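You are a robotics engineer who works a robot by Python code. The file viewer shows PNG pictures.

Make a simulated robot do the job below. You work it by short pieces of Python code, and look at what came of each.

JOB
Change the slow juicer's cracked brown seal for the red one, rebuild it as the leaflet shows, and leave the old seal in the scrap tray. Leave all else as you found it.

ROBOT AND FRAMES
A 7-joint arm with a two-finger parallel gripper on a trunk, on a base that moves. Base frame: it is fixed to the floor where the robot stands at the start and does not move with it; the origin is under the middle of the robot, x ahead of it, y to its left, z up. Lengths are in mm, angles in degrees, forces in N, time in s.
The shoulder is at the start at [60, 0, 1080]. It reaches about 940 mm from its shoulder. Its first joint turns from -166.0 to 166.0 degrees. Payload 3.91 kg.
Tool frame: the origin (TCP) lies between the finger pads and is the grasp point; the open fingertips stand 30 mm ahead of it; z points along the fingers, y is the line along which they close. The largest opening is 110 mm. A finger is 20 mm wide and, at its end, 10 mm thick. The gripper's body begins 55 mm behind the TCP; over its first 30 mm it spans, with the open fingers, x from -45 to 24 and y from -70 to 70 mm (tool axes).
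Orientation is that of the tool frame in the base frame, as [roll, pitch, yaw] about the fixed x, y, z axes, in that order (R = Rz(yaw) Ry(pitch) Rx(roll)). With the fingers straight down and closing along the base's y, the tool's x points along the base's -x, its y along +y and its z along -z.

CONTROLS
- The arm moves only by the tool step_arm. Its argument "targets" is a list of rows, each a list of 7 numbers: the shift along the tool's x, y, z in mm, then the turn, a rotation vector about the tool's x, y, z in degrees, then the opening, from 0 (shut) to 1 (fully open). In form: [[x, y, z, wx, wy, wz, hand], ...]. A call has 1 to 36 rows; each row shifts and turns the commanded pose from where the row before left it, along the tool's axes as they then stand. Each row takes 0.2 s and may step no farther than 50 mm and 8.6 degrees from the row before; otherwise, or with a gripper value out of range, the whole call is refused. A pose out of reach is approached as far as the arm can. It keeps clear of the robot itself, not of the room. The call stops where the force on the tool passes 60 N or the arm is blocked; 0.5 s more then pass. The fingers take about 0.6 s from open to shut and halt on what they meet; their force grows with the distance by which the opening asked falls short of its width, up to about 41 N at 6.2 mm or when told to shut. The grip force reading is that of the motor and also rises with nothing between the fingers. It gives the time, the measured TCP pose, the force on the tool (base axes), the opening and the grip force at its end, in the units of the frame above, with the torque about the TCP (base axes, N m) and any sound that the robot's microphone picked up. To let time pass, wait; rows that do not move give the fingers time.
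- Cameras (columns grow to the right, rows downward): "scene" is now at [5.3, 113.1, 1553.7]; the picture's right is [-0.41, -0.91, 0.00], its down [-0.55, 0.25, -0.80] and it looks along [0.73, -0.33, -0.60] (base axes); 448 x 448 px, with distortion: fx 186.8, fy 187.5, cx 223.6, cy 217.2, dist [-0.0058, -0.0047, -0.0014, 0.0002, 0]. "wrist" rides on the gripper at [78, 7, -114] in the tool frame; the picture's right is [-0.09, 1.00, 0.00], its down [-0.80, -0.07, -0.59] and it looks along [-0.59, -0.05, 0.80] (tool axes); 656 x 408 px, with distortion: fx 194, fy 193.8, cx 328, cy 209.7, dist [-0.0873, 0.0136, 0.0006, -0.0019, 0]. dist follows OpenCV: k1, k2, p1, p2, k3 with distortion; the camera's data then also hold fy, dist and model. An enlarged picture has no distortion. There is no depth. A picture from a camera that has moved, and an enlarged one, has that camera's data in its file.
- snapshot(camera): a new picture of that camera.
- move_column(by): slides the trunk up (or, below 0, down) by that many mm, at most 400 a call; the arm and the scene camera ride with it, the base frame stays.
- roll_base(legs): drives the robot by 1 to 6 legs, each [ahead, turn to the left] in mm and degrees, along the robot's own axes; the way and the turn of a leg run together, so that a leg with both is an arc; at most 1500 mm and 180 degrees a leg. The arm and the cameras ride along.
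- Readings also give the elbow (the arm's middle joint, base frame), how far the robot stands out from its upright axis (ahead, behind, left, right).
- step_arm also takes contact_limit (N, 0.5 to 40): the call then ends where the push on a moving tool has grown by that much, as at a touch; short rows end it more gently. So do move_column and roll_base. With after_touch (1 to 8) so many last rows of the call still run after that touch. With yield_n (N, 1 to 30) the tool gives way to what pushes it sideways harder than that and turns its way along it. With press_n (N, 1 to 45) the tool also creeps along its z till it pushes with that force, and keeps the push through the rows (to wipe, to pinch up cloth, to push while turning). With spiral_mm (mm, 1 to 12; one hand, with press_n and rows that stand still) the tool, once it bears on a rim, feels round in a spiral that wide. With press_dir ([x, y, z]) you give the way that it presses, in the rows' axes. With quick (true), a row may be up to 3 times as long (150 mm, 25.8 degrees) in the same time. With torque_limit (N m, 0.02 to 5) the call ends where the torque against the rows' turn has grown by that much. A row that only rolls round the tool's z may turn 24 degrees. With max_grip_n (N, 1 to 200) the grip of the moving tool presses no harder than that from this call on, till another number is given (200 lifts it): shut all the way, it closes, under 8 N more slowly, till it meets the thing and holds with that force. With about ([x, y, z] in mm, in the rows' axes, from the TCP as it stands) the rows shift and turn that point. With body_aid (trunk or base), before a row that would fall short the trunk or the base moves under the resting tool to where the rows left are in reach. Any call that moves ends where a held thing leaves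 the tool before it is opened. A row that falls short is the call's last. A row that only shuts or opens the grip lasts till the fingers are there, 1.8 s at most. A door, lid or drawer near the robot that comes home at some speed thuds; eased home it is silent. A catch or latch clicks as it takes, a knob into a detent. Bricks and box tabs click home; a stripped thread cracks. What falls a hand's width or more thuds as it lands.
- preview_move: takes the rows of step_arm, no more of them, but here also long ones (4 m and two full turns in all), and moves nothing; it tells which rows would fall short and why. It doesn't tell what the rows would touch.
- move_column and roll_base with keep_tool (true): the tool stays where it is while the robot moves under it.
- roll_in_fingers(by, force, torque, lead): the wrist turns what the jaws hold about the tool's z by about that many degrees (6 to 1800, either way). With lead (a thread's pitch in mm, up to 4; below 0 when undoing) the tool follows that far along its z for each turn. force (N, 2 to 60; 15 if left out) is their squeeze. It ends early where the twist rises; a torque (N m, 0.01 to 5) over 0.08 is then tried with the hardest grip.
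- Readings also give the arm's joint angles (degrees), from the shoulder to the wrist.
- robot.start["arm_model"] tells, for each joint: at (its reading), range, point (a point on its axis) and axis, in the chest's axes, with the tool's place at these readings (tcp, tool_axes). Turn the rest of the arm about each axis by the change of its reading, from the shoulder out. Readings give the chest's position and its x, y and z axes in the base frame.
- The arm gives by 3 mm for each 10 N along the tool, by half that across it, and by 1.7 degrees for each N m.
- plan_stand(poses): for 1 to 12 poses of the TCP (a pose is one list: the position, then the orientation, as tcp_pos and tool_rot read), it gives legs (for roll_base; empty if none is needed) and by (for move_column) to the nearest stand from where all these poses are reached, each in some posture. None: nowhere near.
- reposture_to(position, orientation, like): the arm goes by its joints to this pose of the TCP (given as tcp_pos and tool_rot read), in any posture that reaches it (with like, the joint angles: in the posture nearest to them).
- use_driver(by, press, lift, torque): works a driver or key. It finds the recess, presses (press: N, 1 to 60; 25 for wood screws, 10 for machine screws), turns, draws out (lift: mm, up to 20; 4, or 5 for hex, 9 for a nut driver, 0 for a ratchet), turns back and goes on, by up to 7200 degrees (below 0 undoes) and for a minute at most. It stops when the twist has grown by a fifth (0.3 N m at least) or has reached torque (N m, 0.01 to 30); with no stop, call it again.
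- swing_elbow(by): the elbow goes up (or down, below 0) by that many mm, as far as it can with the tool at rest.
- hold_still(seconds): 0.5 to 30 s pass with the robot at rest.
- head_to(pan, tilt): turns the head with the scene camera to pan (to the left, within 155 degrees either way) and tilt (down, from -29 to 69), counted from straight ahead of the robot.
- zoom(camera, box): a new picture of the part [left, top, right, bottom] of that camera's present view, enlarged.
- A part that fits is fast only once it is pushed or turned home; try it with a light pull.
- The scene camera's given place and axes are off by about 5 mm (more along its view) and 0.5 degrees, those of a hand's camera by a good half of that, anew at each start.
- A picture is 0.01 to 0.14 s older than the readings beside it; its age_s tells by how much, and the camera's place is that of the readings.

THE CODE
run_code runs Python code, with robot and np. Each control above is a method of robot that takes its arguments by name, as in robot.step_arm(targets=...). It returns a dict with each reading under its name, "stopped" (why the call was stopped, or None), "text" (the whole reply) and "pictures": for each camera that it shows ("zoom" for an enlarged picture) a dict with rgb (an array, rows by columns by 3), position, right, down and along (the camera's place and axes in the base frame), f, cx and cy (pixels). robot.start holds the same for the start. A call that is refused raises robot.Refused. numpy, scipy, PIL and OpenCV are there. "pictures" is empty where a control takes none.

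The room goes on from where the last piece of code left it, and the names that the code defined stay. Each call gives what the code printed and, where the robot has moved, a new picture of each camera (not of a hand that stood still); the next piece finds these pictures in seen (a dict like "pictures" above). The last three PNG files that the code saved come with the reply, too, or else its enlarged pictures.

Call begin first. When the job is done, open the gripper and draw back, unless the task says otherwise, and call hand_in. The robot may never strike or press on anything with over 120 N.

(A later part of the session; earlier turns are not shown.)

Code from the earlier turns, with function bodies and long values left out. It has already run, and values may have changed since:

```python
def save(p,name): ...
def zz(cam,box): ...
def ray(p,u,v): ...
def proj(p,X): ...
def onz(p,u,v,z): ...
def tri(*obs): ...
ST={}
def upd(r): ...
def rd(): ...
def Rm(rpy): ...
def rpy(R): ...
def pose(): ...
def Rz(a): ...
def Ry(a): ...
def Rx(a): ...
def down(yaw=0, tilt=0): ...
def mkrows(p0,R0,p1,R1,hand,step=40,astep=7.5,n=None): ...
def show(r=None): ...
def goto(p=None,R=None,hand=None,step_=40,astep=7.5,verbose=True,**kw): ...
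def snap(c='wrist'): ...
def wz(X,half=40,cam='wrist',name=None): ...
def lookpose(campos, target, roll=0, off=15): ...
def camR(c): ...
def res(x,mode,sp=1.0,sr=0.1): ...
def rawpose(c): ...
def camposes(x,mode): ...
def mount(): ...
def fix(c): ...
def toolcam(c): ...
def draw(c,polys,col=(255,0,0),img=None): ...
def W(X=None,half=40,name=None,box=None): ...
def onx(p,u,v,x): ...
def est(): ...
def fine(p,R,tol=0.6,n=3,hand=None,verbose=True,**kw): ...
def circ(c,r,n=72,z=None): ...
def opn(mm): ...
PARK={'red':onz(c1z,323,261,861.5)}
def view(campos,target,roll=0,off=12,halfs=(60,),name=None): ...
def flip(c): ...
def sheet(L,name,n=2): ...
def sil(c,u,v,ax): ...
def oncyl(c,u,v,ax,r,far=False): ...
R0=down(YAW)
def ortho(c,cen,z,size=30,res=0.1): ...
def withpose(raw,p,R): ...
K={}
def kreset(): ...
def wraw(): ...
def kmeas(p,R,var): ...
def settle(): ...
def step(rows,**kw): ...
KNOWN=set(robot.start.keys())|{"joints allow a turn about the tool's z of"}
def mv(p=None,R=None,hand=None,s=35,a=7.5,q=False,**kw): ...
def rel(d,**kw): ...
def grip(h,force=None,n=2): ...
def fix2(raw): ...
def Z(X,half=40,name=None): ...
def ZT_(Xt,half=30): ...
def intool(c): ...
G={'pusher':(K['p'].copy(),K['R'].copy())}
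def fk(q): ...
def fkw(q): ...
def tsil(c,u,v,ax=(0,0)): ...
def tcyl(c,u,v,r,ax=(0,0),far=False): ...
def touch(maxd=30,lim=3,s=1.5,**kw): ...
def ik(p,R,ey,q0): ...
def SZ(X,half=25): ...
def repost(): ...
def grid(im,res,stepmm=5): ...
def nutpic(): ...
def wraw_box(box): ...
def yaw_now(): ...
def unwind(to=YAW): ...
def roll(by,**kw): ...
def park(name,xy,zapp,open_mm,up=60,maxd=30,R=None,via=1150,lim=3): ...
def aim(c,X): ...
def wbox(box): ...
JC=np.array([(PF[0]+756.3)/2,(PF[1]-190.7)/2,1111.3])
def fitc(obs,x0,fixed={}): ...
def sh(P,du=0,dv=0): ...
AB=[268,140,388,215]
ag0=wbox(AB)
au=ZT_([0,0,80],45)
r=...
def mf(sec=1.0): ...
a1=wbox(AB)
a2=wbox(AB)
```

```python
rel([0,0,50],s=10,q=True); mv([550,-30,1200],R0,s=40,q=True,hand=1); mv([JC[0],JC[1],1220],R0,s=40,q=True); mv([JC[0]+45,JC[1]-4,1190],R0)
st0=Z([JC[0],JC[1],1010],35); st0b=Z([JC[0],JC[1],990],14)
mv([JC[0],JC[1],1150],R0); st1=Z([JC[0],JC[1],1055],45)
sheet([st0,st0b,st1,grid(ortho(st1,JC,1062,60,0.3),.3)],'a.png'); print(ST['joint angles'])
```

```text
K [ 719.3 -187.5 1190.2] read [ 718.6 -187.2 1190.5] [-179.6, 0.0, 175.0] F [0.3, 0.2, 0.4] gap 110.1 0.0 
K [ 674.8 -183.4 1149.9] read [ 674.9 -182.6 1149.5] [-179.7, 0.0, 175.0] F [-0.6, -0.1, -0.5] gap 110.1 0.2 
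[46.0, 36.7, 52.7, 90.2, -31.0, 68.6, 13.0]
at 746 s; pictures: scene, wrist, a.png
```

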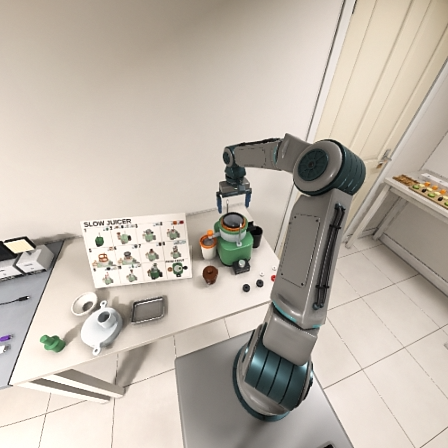

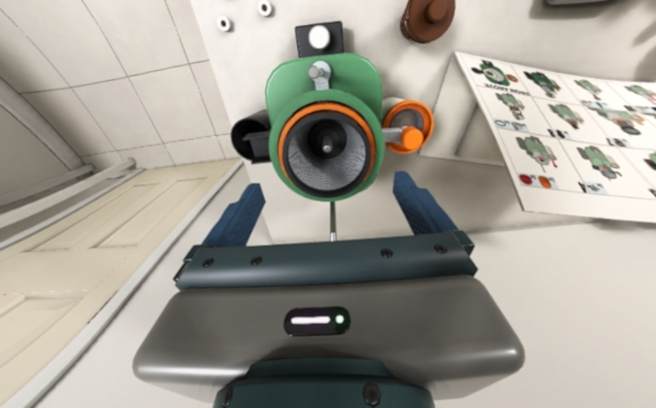

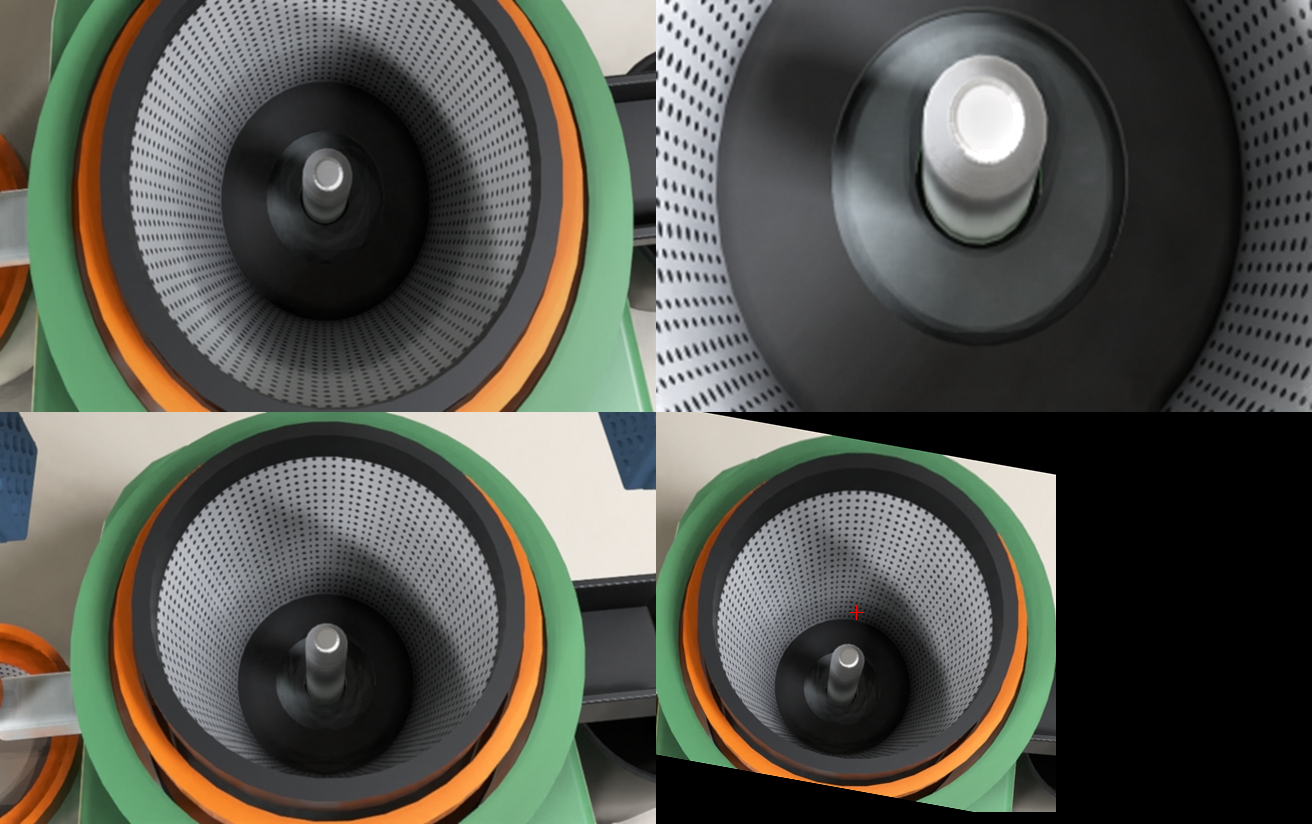

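```python
print('shaft',tri((st0b,987-656,120),(st1,326,639-412)))
AU=np.array([546.5,-20,870])
mv([JC[0],JC[1],1220],R0,q=True)
mv([560,-60,1200],R0,q=True)
p,R=lookpose([470,215,1000],AU,0,5); print(p,rpy(R))
print(robot.preview_move(targets=mkrows(K['p'],K['R'],np.array([520,90,1100]),down(-40,30),1,400,90)+mkrows(np.array([520,90,1100]),down(-40,30),p,R,1,400,90))['text'])
save(SZ([546,-20,880],10),'a.png')
```

```text
shaft (array([ 674. , -184. , 1023.7]), [0.2, 0.2])
[ 506.1   81.5 1003.9] [180.   57.3 108. ]
every row is in reach
at 750 s; pictures: scene, wrist, a.png
```

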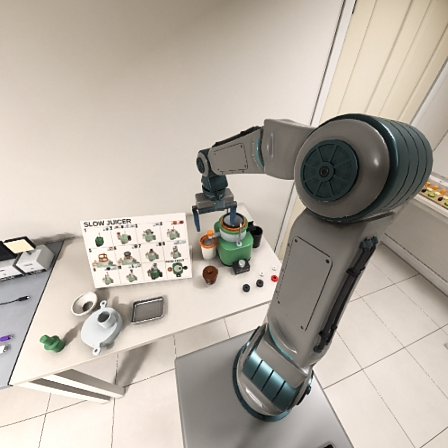

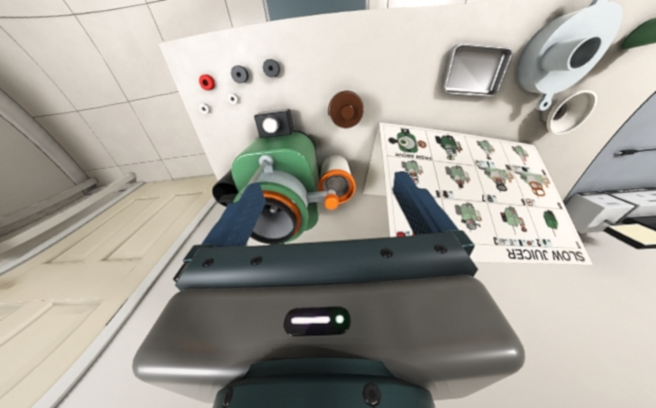

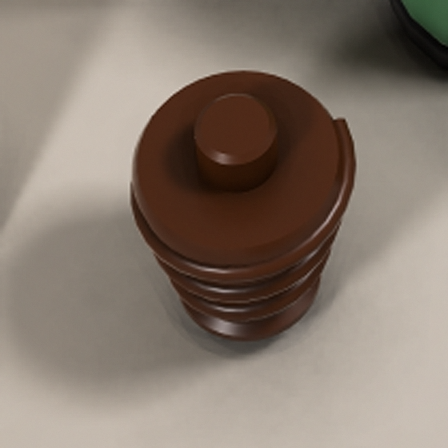

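```python
mv([520,90,1120],down(-40,30),q=True); mv(p,R,contact_limit=8)
av=Z([546.5,-20,895],35); av2=Z([546.5,-20,860],14); sheet([av,av2],'a.png'); print(ST['joint angles'],ST['elbow'])
```

```text
K [ 506.1   81.7 1004. ] read [ 506.1   81.8 1004. ] [-179.8, 57.0, 107.9] F [0.5, 0.1, 0.0] gap 110.1 0.0 
[-21.5, 43.5, 32.2, 124.0, -67.3, 83.3, 172.2] [428.3, 65.1, 1417.0]
at 758 s; pictures: scene, wrist, a.png
```

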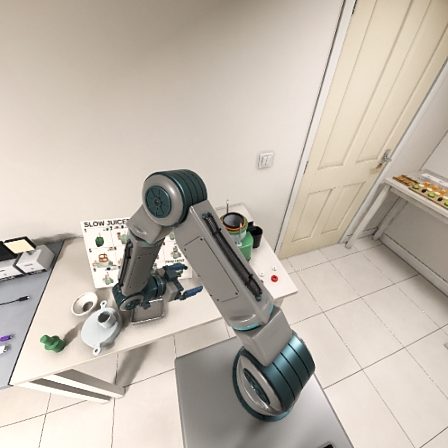

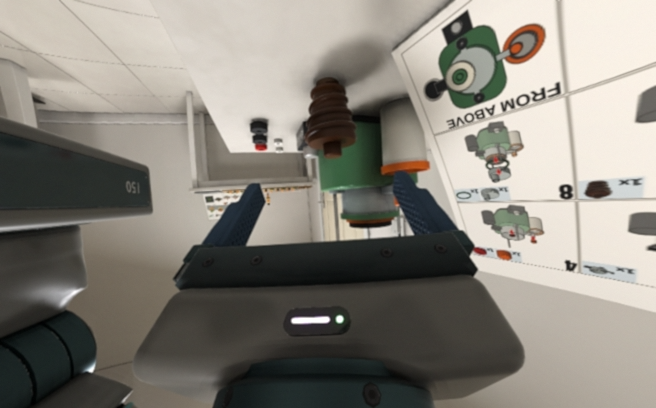

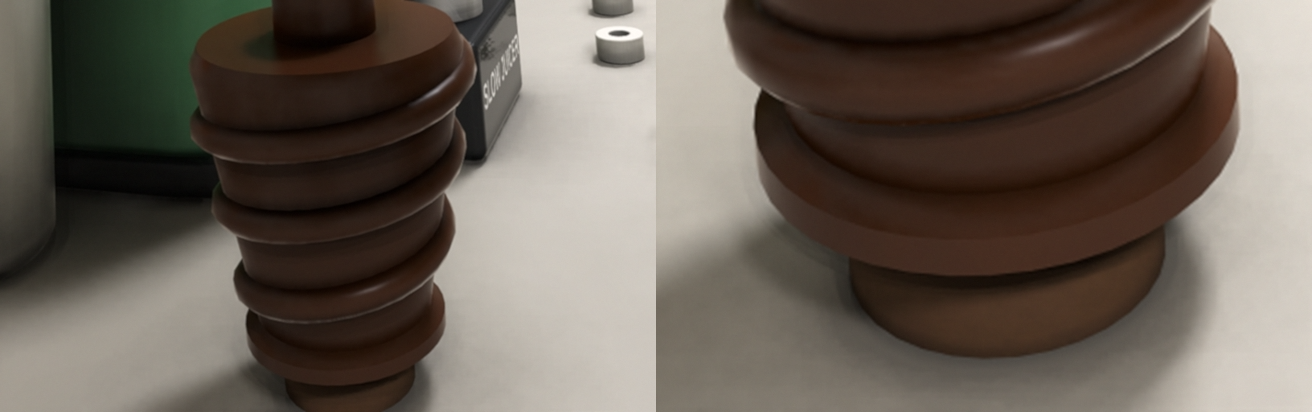

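```python
c=av2
x=fitc([(c,sh([(851,285),(1000,357),(1163,268),(900,338),(1110,332)],656))],[546,-20,850,15],{2:849})
AX=x[:2]
print('seal',sil(c,850-656,270,AX),sil(c,1165-656,250,AX),'flange',sil(c,755-656,140,AX),sil(c,1239-656,100,AX),oncyl(c,1000-656,274,AX,23),oncyl(c,1000-656,238,AX,23))
print('top',sil(av,192,55,AX),sil(av,460,25,AX),oncyl(av,325,74,AX,30))
ic=flip(fix2(wraw_box([570,170,634,210]))); save(ic,'a.png')
```

```text
circle [545.89, -22.61, 849.0, 15.1] res 0.40
seal (15.2, 849.6) (14.7, 848.3) flange (23.2, 862.9) (22.8, 862.0) 861.0 864.0
top (31.2, 925.7) (31.5, 927.1) 927.0
at 758 s; pictures: a.png
```

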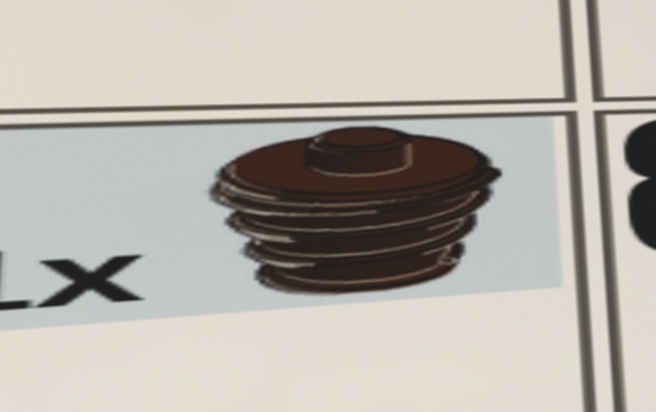

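```python
mv([520,90,1120],down(-40,30),q=True); mv([546.5,-20,1080],R0,q=True,hand=opn(42)); mv([546.5,-20,1020],R0,q=True); mv([546.5,-20,990],R0)
print(ST['joint angles'])
c=Z([546.5,-20,942.5],25); save(grid(ortho(c,[546.5,-20],942.5,20,0.1),.1),'a.png'); ca=c
```

```text
K [546.4 -19.8 990. ] read [546.2 -19.2 989.9] [-179.9, -0.1, 174.8] F [0.4, 1.0, 0.9] gap 42.0 0.1 
[29.7, 32.4, 44.1, 128.1, -41.3, 34.6, 45.9]
at 765 s; pictures: scene, wrist, a.png
```

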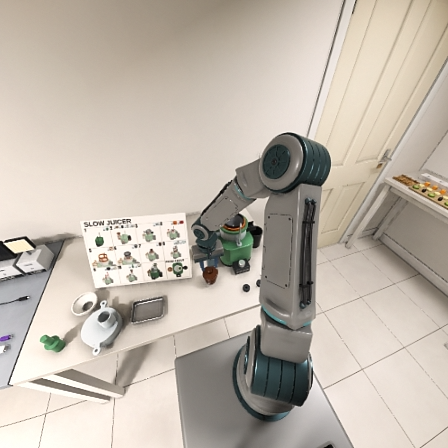

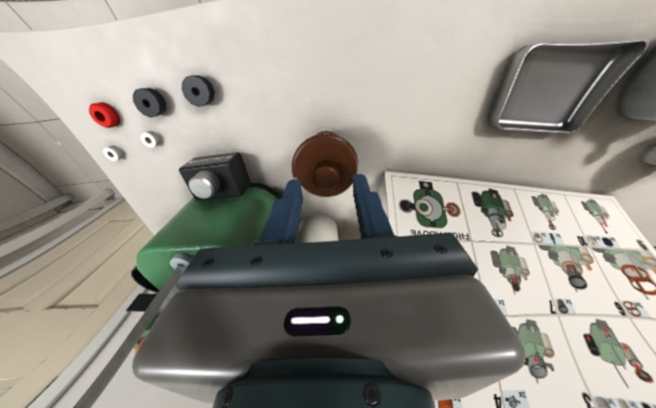

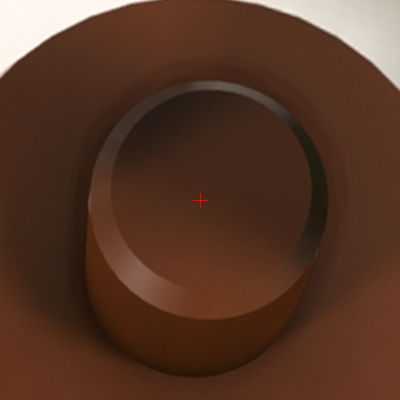

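```python
t=aim(ca,[547.4,-21.0,0]); print(t)
mv([t[0],t[1],958.5],R0,s=10,contact_limit=4)
grip(0,35)
r=rel([0,0,40],s=4,contact_limit=8); print(mf())
sheet([wbox([268,100,388,175]),SZ([546,-20,890],16)],'a.png',2)
```

```text
[547.5 -21.3   0. ]
K [547.5 -21.  958.5] read [547.8 -20.  958.7] [-179.9, -0.1, 174.8] F [0.2, 0.4, 0.0] gap 42.0 0.1 
gap 23.1 gf 31.7 F [0.3, 0.7, -0.5] T [0.0, -0.04, -0.02] 
K [547.6 -20.9 998.7] read [547.5 -21.4 999. ] [-179.8, -0.1, 174.8] F [0.2, 0.0, -3.1] gap 23.1 31.8 
[-0.1  0.4 -2. ]
at 773 s; pictures: scene, wrist, a.png
```

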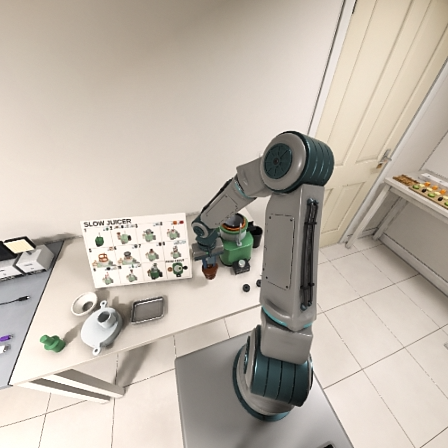

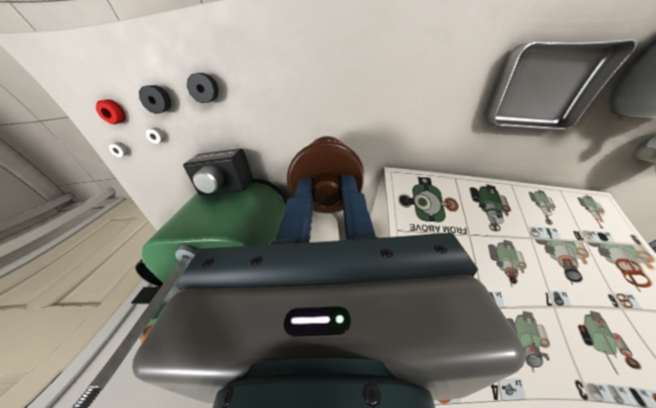

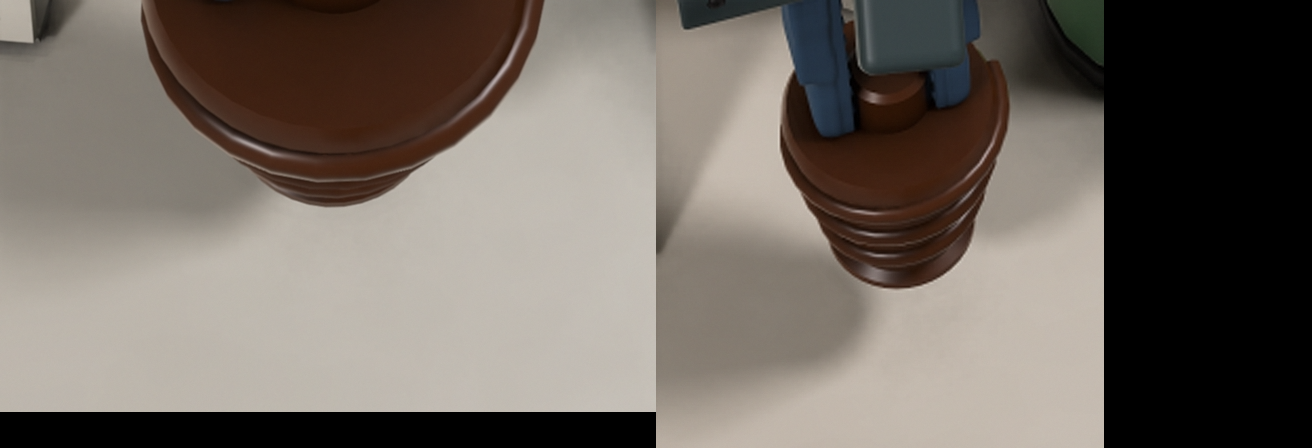

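```python
mv([530,-10,985],R0,q=True); mv([530,-10,966],R0,q=True); touch(15)
for i in range(8):
    step([[0,0,0.6,0,0,0,0]]); f=mf(0.5); print(f)
    if f[2]>8: break
for i in range(6):
    r=step([[0,0,0,0,0,-5,0]]); f=mf(0.5); print(f,ST['wrist_torque'])
for i in range(6):
    r=step([[0,0,0,0,0,5,0]]); f=mf(0.5); print(f,ST['wrist_torque'])
r=rel([0,0,8],s=2,q=True); r=rel([0,0,35],s=5); print(mf())
sheet([wbox([268,100,388,175]),SZ([530,-10,890],16)],'a.png',2)
```

```text
>> stopped in row 8 the force on the tool changed by as much as was asked; the commanded pose now lies on the row's line, as far along as the tool got
touch K [530.1  -9.8 958. ] read [529.8  -9.3 958. ] F [0.8, -1.1, -2.5] T [-0.01, 0.0, 0.0] gap 23.1
[ 0.2 -0.5 -0.6]
[-0.5 -0.1  0.1]
[-0.3 -0.7  3.6]
[-0.2 -0.5  3.6]
[-0.8 -0.5  6.2]
[-0.9 -0.8  7.5]
[-0.5 -0.6  9.3]
[-0.2 -0.2  8.4] [-0.12, 0.17, -0.02]
[-0.1  0.2 11.6] [-0.01, 0.09, -0.12]
[-0.2  1.1 11.1] [-0.05, 0.12, -0.06]
[-2.1 -0.3 11.8] [0.0, 0.07, -0.04]
[-1.9 -0.5  9.6] [0.07, 0.08, 0.01]
[-1.6 -0.6 11.7] [0.0, 0.07, 0.0]
[-2.   0.4 11.5] [-0.02, 0.06, 0.05]
[ 0.7  0.9 11.4] [-0.01, 0.02, 0.01]
[-0.5 -0.9 11.4] [-0.12, -0.1, 0.02]
[-0.5 -1.3 11.5] [0.04, 0.1, 0.06]
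[-1.9 -0.7 11.2] [-0.01, 0.09, 0.07]
[-1.  -0.2 11.2] [-0.02, 0.01, 0.08]
K [530.  -10.  996.8] read [530.5 -10.6 996.5] [-180.0, 0.0, 174.9] F [0.6, 0.5, -2.4] gap 23.1 31.7 
[ 0.1  0.  -1.6]
at 801 s; pictures: scene, wrist, a.png
```

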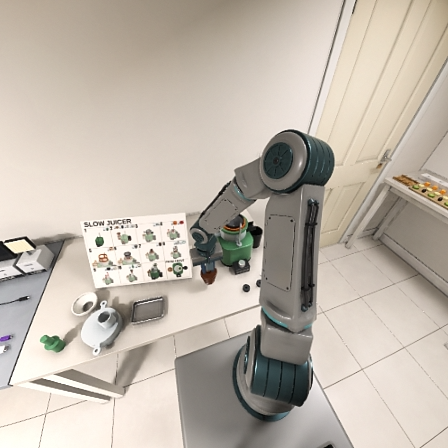

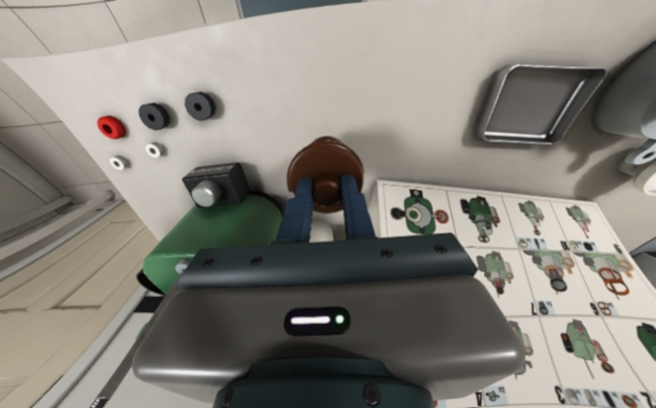

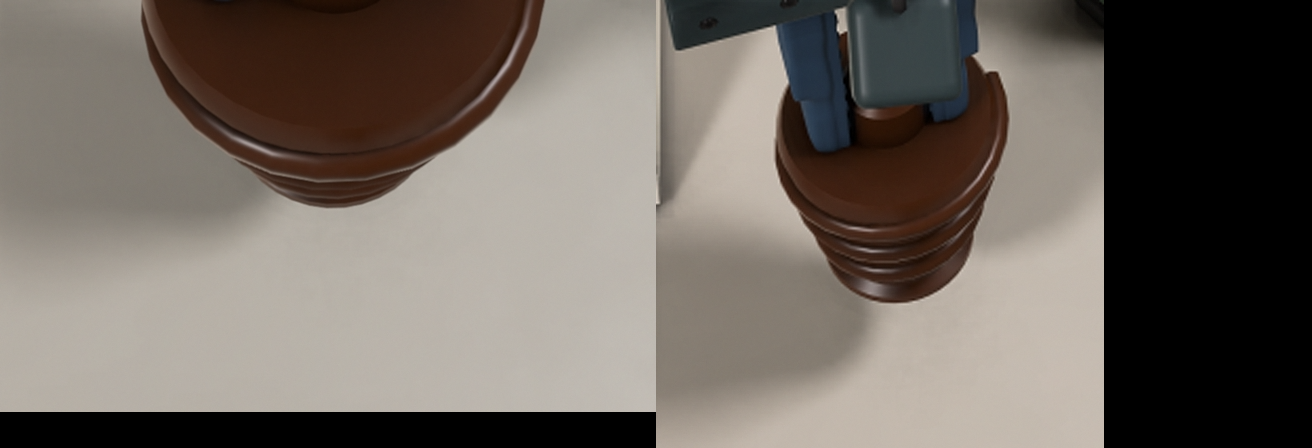

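```python
grip(0,60)
mv([530,-20,966],R0,q=True); touch(15)
for i in range(12):
    step([[0,0,0.6,0,0,0,0]]); f=mf(0.5)
    if f[2]>9: break
print(f)
for i in range(10):
    r=step([[0,1.5,0,0,0,0,0]]); f=mf(0.5); print(f,ST['wrist_torque'],ST['tcp_pos'],ST['finger_gap'])
w1=wbox(AB); s1=SZ([530,-10,890],16)
r=rel([0,0,8],s=2,q=True); r=rel([0,0,35],s=5); print(mf())
sheet([w1,s1,wbox([268,100,388,175]),SZ([530,-10,890],16)],'a.png',2)
```

```text
gap 22.9 gf 40.2 F [0.2, 0.0, -2.7] T [-0.01, -0.01, -0.05] 
  >> stopped in row 8 the force on the tool changed by as much as was asked; the commanded pose now lies on the row's line, as far along as the tool got
touch K [530.1 -19.8 958.2] read [529.9 -19.6 958.3] F [0.5, -0.4, -1.7] T [-0.02, 0.01, -0.01] gap 22.9
[-0.6 -0.7 12.1]
[ 0.6 -2.7 11.7] [-0.11, 0.01, 0.03] [530.2, -19.5, 957.8] 22.9
[ 0.2 -5.1 11.4] [-0.4, -0.02, 0.0] [530.5, -18.4, 957.8] 22.9
[-0.3 -5.8 11.2] [-0.4, 0.04, 0.02] [531.4, -18.1, 957.8] 22.9
[ 0.6 -6.9 10.8] [-0.64, -0.03, 0.02] [531.2, -16.1, 957.8] 22.9
[ 0.2 -8.1 11.1] [-0.71, 0.0, 0.01] [531.5, -15.0, 957.8] 23.2
[ 0.3 -7.7 10.6] [-0.69, -0.05, 0.03] [530.3, -13.9, 957.3] 23.2
[-0.1 -7.7 10.7] [-0.7, 0.06, -0.01] [531.4, -13.2, 958.7] 23.2
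[-0.7 -8.  10.9] [-0.73, 0.01, -0.04] [530.6, -12.8, 959.0] 23.2
[ 0.1 -2.3 10.7] [-0.09, 0.0, 0.02] [530.9, -7.0, 958.8] 23.1
[-0.2 -4.2 11.6] [-0.25, 0.02, 0.0] [530.9, -6.5, 958.8] 23.1
K [531.3  -4.7 996.5] read [531.7  -4.6 995.9] [180.0, 0.0, 174.9] F [1.2, 0.6, -1.4] gap 23.1 41.2 
[-0.2  0.3 -1.9]
at 827 s; pictures: scene, wrist, a.png
```

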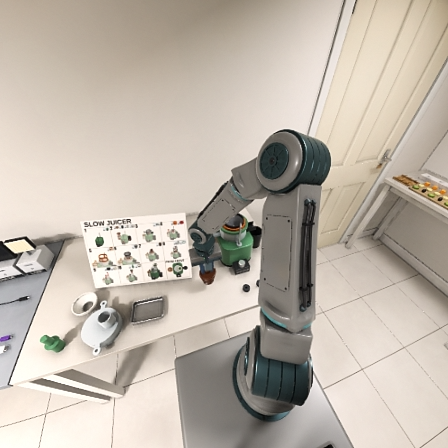

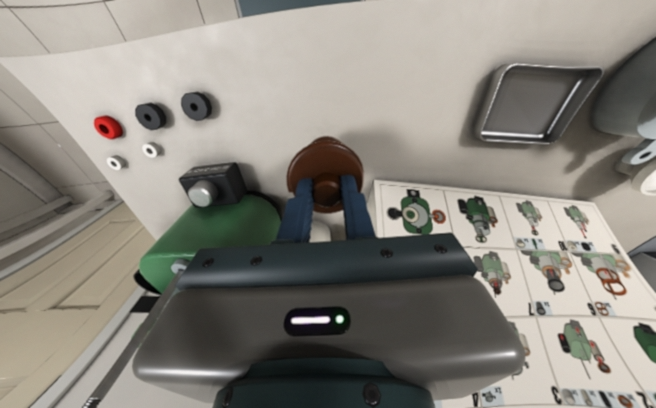

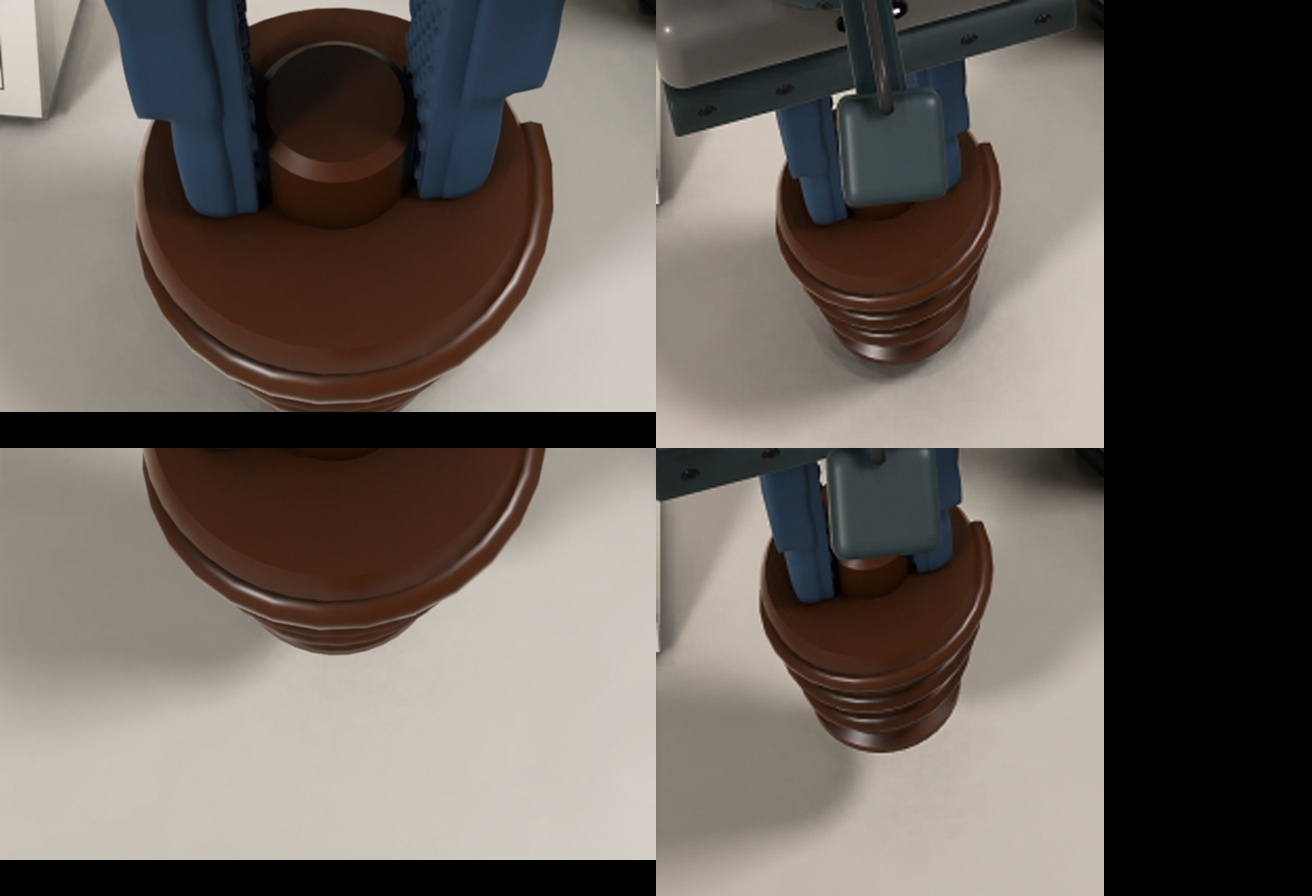

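```python
mv([540,-10,1180],R0,q=True)
print(snap('scene')['position'])
def Rzy(z,yhint):
    z=np.array(z,float);z/=np.linalg.norm(z);y=np.array(yhint,float);y-=z*(y@z);y/=np.linalg.norm(y);return np.stack([np.cross(y,z),y,z],1)
Rs=Rx(90)@R0
Rs2=Rz(25)@Rx(100)@R0
print(Rs2[:,2])
rows=mkrows(K['p'],K['R'],np.array([520,60,1300]),Rx(50)@R0,0,400,90)+mkrows(np.array([520,60,1300]),Rx(50)@R0,np.array([480,100,1380]),Rs2,0,400,90)
print(robot.preview_move(targets=rows)['text'])
```

```text
[ 116.    90.3 1627.9]
[-0.4  0.9  0.2]
every row is in reach
at 829 s; pictures: scene, wrist
```

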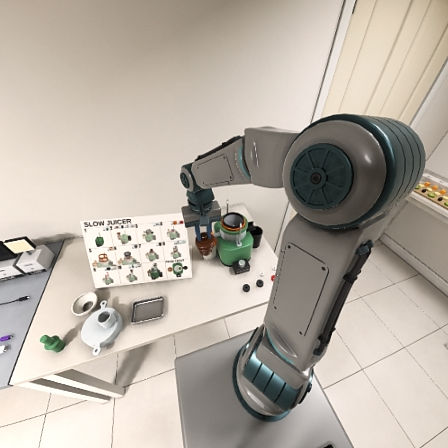

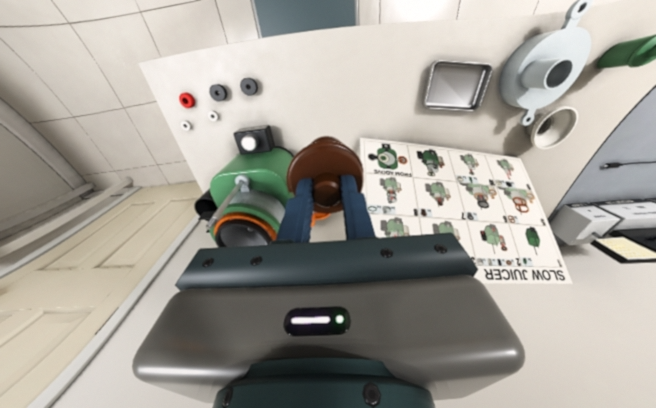

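```python
mv([540,40,1290],Rx(50)@R0,s=25,a=5,q=True); print(ST['joint angles'],ST['elbow'])
mv([540,80,1330],Rs2,s=25,a=5); print(ST['joint angles'],ST['elbow'])
X=K['p']+K['R']@np.array([0,0,100])
upd(robot.head_to(pan=10,tilt=38))
u0=SZ(X,22); sheet([u0,wbox(AB)],'a.png')
```

```text
[81.5, 17.7, 86.7, 112.7, 34.8, 70.1, -8.1] [204.9, -153.3, 1524.6]
K [ 539.7   79.8 1330.4] read [ 539.    79.2 1331.2] [79.8, -5.2, -153.9] F [-0.5, -0.2, -0.9] gap 23.1 40.6 
[56.6, 53.5, 80.7, 108.4, 47.4, 80.8, -15.3] [338.0, -291.7, 1383.8]
at 837 s; pictures: scene, wrist, a.png
```

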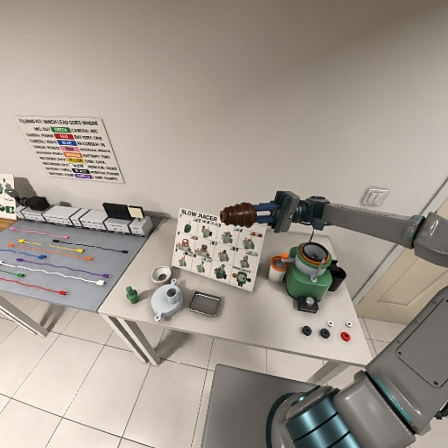

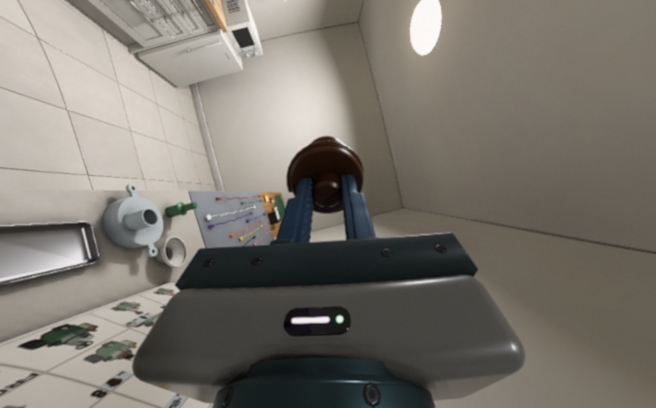

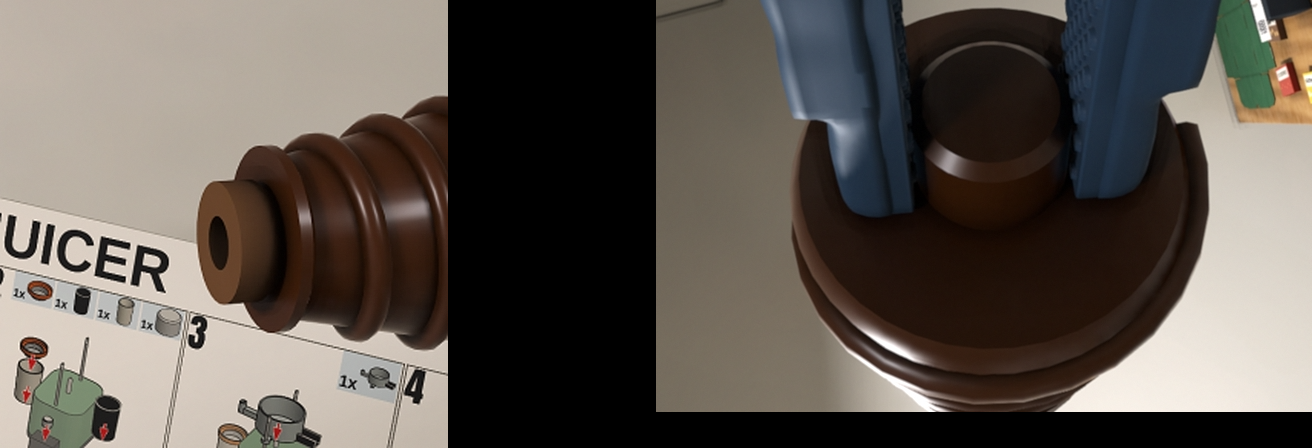

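```python
mv([540,40,1290],Rx(50)@R0,s=25,a=5,q=True); mv([560,-20,1260],R0,s=25,a=5,q=True)
upd(robot.head_to(pan=-18,tilt=42))
g=G['auger'][0]
mv([g[0],g[1],1260],R0,q=True); mv([g[0],g[1],1190],R0,q=True); mv([g[0],g[1],1145],R0,contact_limit=4)
print(ST['joint angles'])
r=mv([g[0],g[1],1112],R0,s=1.5,contact_limit=3); print(mf())
sheet([ag0,wbox(AB),SZ([JC[0],JC[1],1060],18)],'a.png',3)
```

```text
K [ 674.8 -184.  1145. ] read [ 675.2 -183.5 1145. ] [180.0, -0.2, 175.1] F [0.0, -0.4, -1.8] gap 23.1 40.6 
[47.6, 38.3, 55.1, 90.6, -32.9, 68.8, 14.1]
  >> stopped in row 21 the force on the tool changed by as much as was asked; the commanded pose now lies on the row's line, as far along as the tool got
K [ 674.6 -183.9 1116.1] read [ 674.7 -183.  1116.1] [180.0, 0.4, 175.1] F [1.1, -0.7, -1.9] gap 23.1 40.7 STOP stopped in row 21: the force on the tool changed by as much as was ask
[ 1.1 -0.2 -2. ]
at 857 s; pictures: scene, wrist, a.png
```

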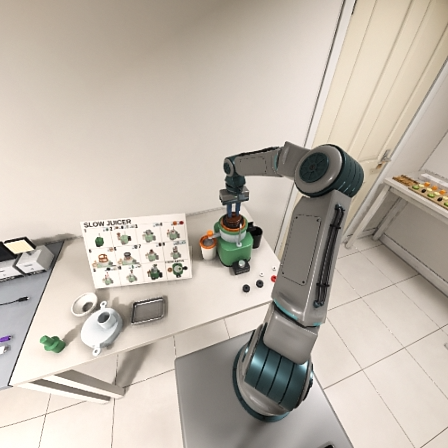

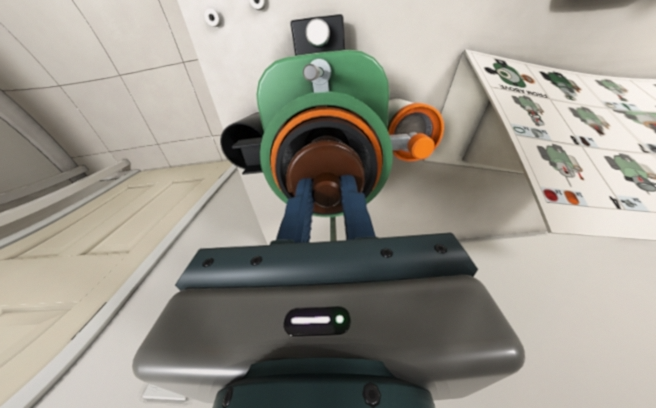

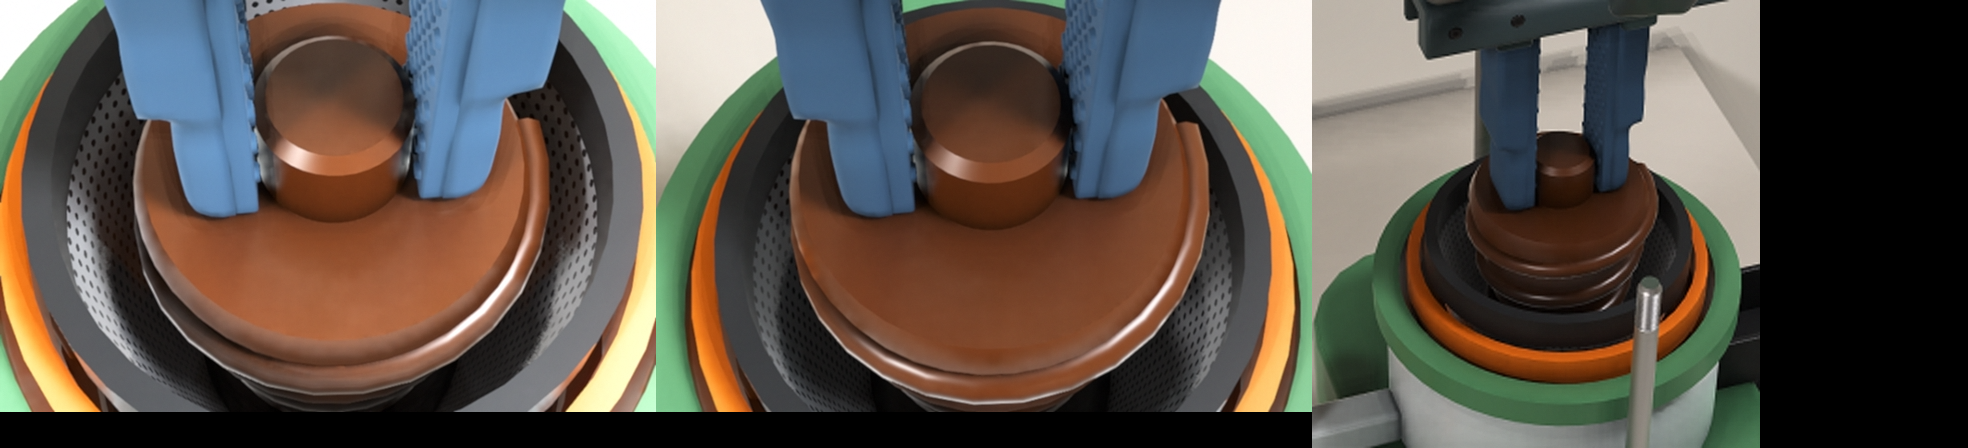

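```python
p_in=K['p'].copy()
for i in range(8):
    step([[0,1.0,0,0,0,0,0]]); f=mf(0.5); print(f,ST['wrist_torque'])
    if abs(f[1])>5.5: break
print('up')
for i in range(12):
    step([[0,0,-1.5,0,0,0,0]]); r=upd(robot.hold_still(seconds=0.5)); f=np.array(r['mean force']); print(K['p'][2].round(1),f,ST['wrist_torque'],{k:v for k,v in r.items() if k not in KNOWN})
    if abs(f[1])<1.0 and i>3: break
```

```text
[ 1.4 -1.6 -1.9] [-0.13, -0.11, 0.02]
[ 1.4 -1.9 -2.3] [-0.2, -0.11, -0.02]
[ 1.4 -3.4 -2.4] [-0.27, -0.11, -0.04]
[ 2.2 -4.4 -2.6] [-0.41, -0.19, -0.01]
[ 1.8 -5.7 -2.7] [-0.57, -0.16, -0.01]
up
1117.6 [ 1.6 -6.  -3.8] [-0.52, -0.16, 0.01] {}
1119.1 [ 0.6 -4.2  0.2] [-0.39, -0.07, 0.01] {}
1120.6 [ 0.9 -2.5 -0.7] [-0.26, -0.06, 0.03] {}
1122.1 [-0.  -0.6 -1.8] [0.01, 0.0, -0.03] {}
1123.6 [ 0.   0.1 -1.9] [0.0, 0.0, 0.0] {}
at 867 s; pictures: scene, wrist
```

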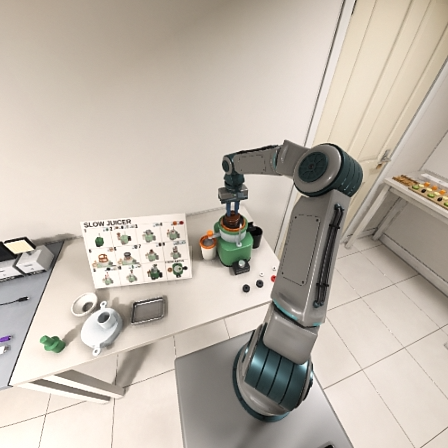

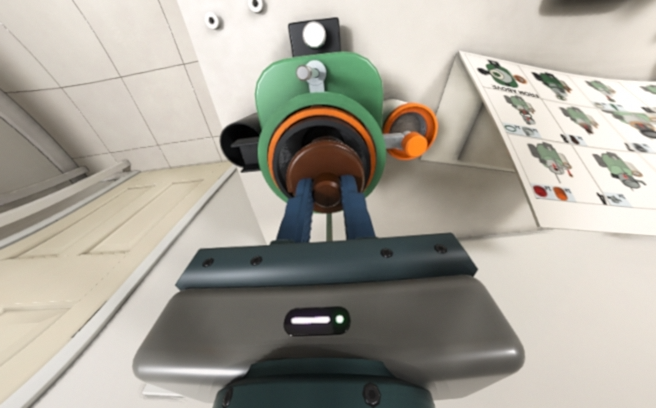

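```python
mv([p_in[0],p_in[1]+2,1140],R0,s=5,contact_limit=5,q=True); mv([p_in[0],p_in[1],1240],R0,s=20)
sheet([Z([JC[0],JC[1],1000],25),SZ([JC[0],JC[1],1120],30)],'a.png',2)
```

```text
K [ 675.  -183.8 1239.1] read [ 675.7 -183.7 1237.8] [179.8, -0.1, 175.2] F [-0.5, 0.1, -2.4] gap 23.1 41.1
at 871 s; pictures: scene, wrist, a.png
```

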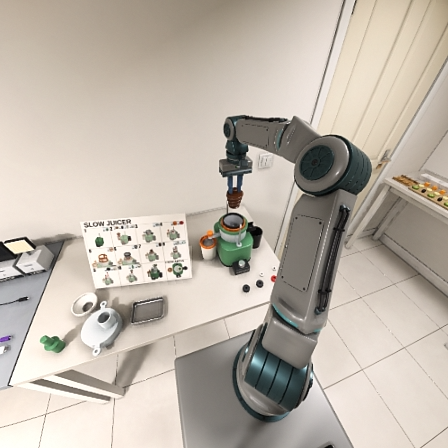

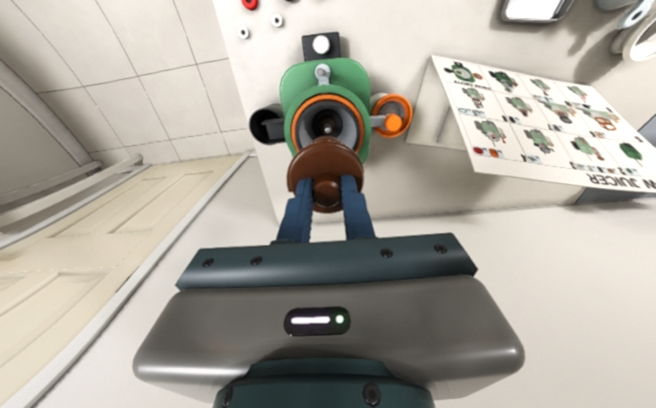

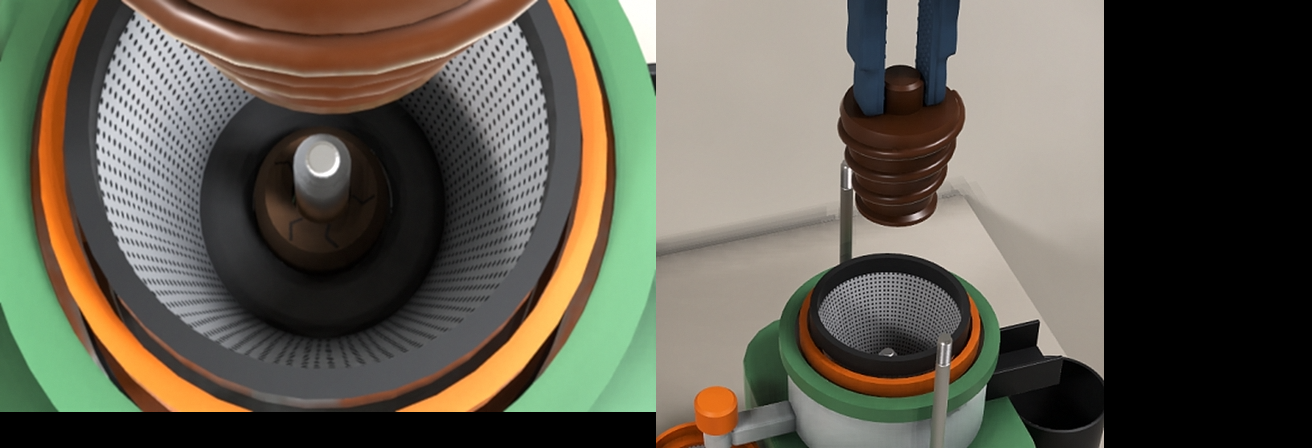

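```python
def setdown(name,open_mm,weight=True,maxd=30,up=50):
    r=touch(maxd)
    if not r['stopped']: return r
    if weight:
        for i in range(4):
            f=mf()
            if f[2]>-0.4: break
            rel([0,0,-0.4],q=True)
    PARK[name]=(K['p'].copy(),K['R'].copy()); print(name,K['p'])
    grip(opn(min(ST['finger_gap']+5,110))); grip(opn(open_mm)); rel([0,0,up],s=10,q=True); return r
mv([600,-60,1250],R0,s=40,q=True); mv([545,-20,1150],R0,s=40,q=True); mv([545,-20,1010],R0,s=30,q=True); r=mv([545,-20,958],R0,contact_limit=4)
if not r['stopped']: setdown('auger',42)
ap=Z([545,-20,930],30); save(ap,'a.png')
```

```text
K [545.2 -20.4 958.1] read [545.7 -21.2 958.3] [179.8, -0.1, 175.2] F [1.1, -0.2, -2.3] gap 23.1 40.9 
  >> stopped in row 10 the force on the tool changed by as much as was asked; the commanded pose now lies on the row's line, as far along as the tool got
touch K [545.4 -20.4 946.9] read [545.8 -20.5 947. ] F [-0.3, 0.0, -2.2] T [-0.02, -0.02, -0.01] gap 23.1
auger [545.4 -20.5 945.8]
gap 28.1 gf 0.0 F [0.5, 0.6, 2.9] T [-0.04, -0.02, -0.02] 
gap 41.9 gf 0.1 F [-0.4, 0.0, 3.7] T [-0.05, 0.03, 0.02]
at 893 s; pictures: scene, wrist, a.png
```

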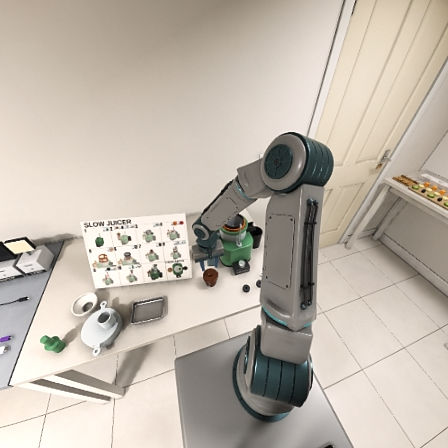

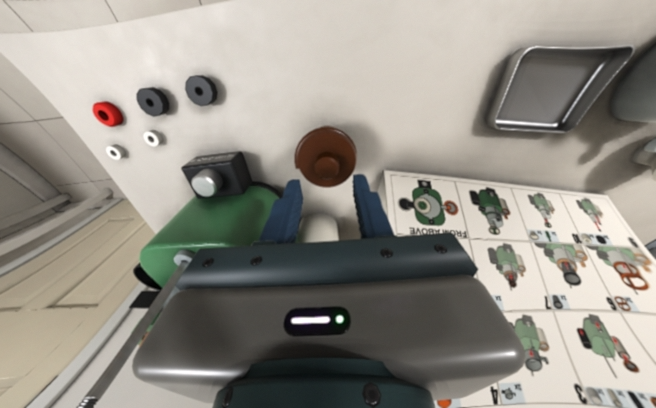

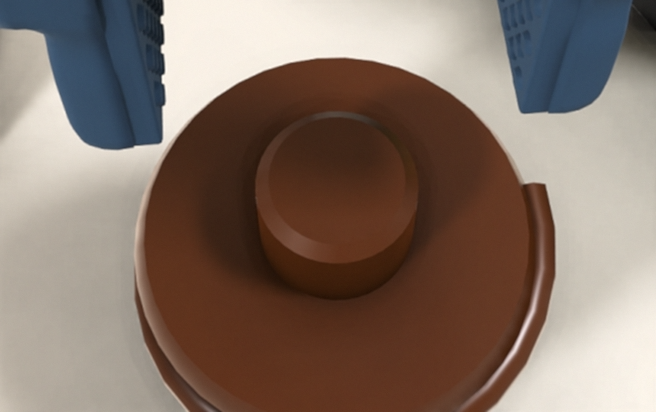

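```python
mv([550,-30,1200],R0,s=40,q=True,hand=1); mv([JC[0],JC[1],1200],R0,s=40,q=True); mv([JC[0],JC[1],1150],R0,q=True); mv([JC[0],JC[1],1115],R0)
st2=Z([JC[0],JC[1],1055],62); o=ortho(st2,JC,1062,60,0.15); save(grid(o,.1),'a.png'); save(st2,'b.png'); print(ST['joint angles'])
```

```text
K [ 674.6 -183.8 1114.8] read [ 674.2 -183.8 1114.2] [-179.7, 0.2, 175.0] F [0.0, 0.0, -1.0] gap 110.1 0.0 
[46.4, 39.4, 52.6, 93.4, -34.3, 64.4, 15.4]
at 899 s; pictures: scene, wrist, a.png, b.png
```

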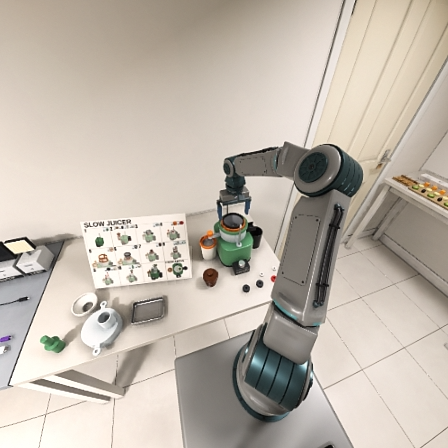

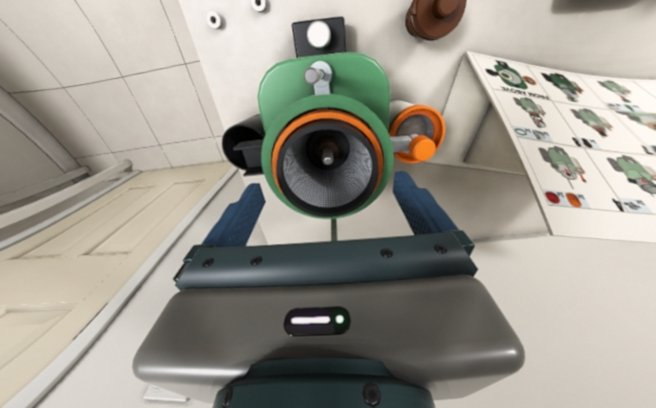

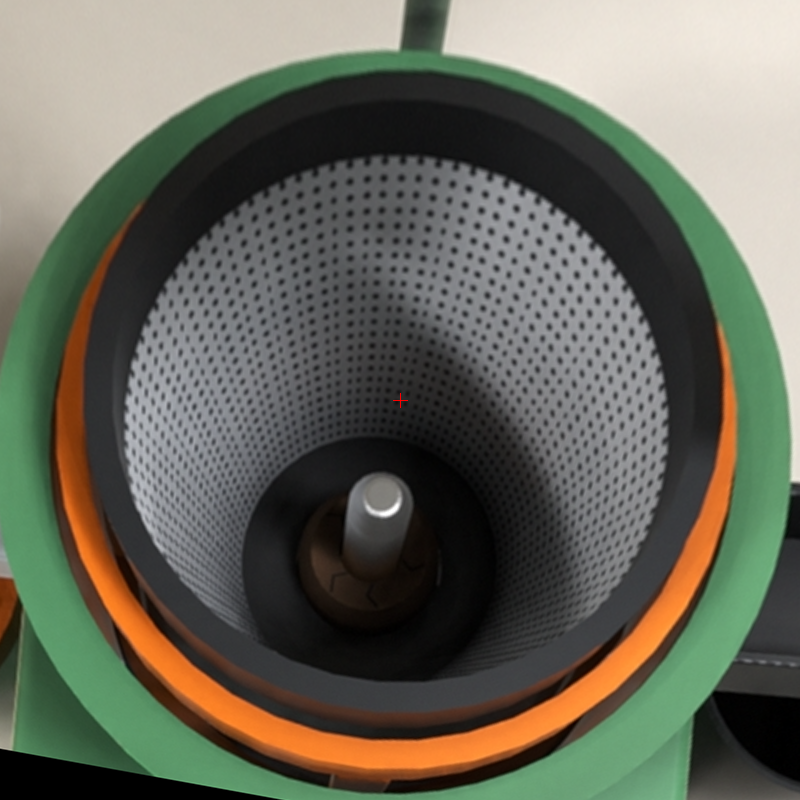

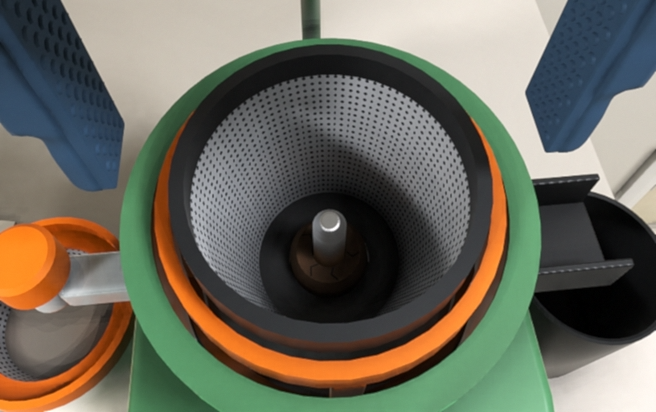

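```python
t=aim(st2,[675.8,-184.3,0]); print(t)
r=mv([t[0],t[1],1083],R0,s=8,contact_limit=4)
grip(0,22)
G['strainer']=(K['p'].copy(),K['R'].copy())
SB=[228,115,428,240]
sg0=wbox(SB)
r=rel([0,0,14],s=2,contact_limit=10); print(mf())
sheet([sg0,wbox(SB),SZ([JC[0],JC[1],1060],18)],'a.png',3)
```

```text
[ 676.  -184.3    0.2]
K [ 676.  -184.  1083.2] read [ 676.  -183.2 1084. ] [-179.8, 0.2, 175.0] F [0.1, -0.6, 0.6] gap 110.1 0.1 
gap 95.5 gf 19.0 F [-0.1, 0.9, 0.9] T [0.02, -0.02, 0.02] 
K [ 675.9 -183.8 1097.2] read [ 675.7 -183.1 1097.1] [-179.7, 0.2, 175.0] F [0.0, -0.7, -0.2] gap 95.5 18.2 
[ 0.1  0.2 -0.8]
at 907 s; pictures: scene, wrist, a.png
```

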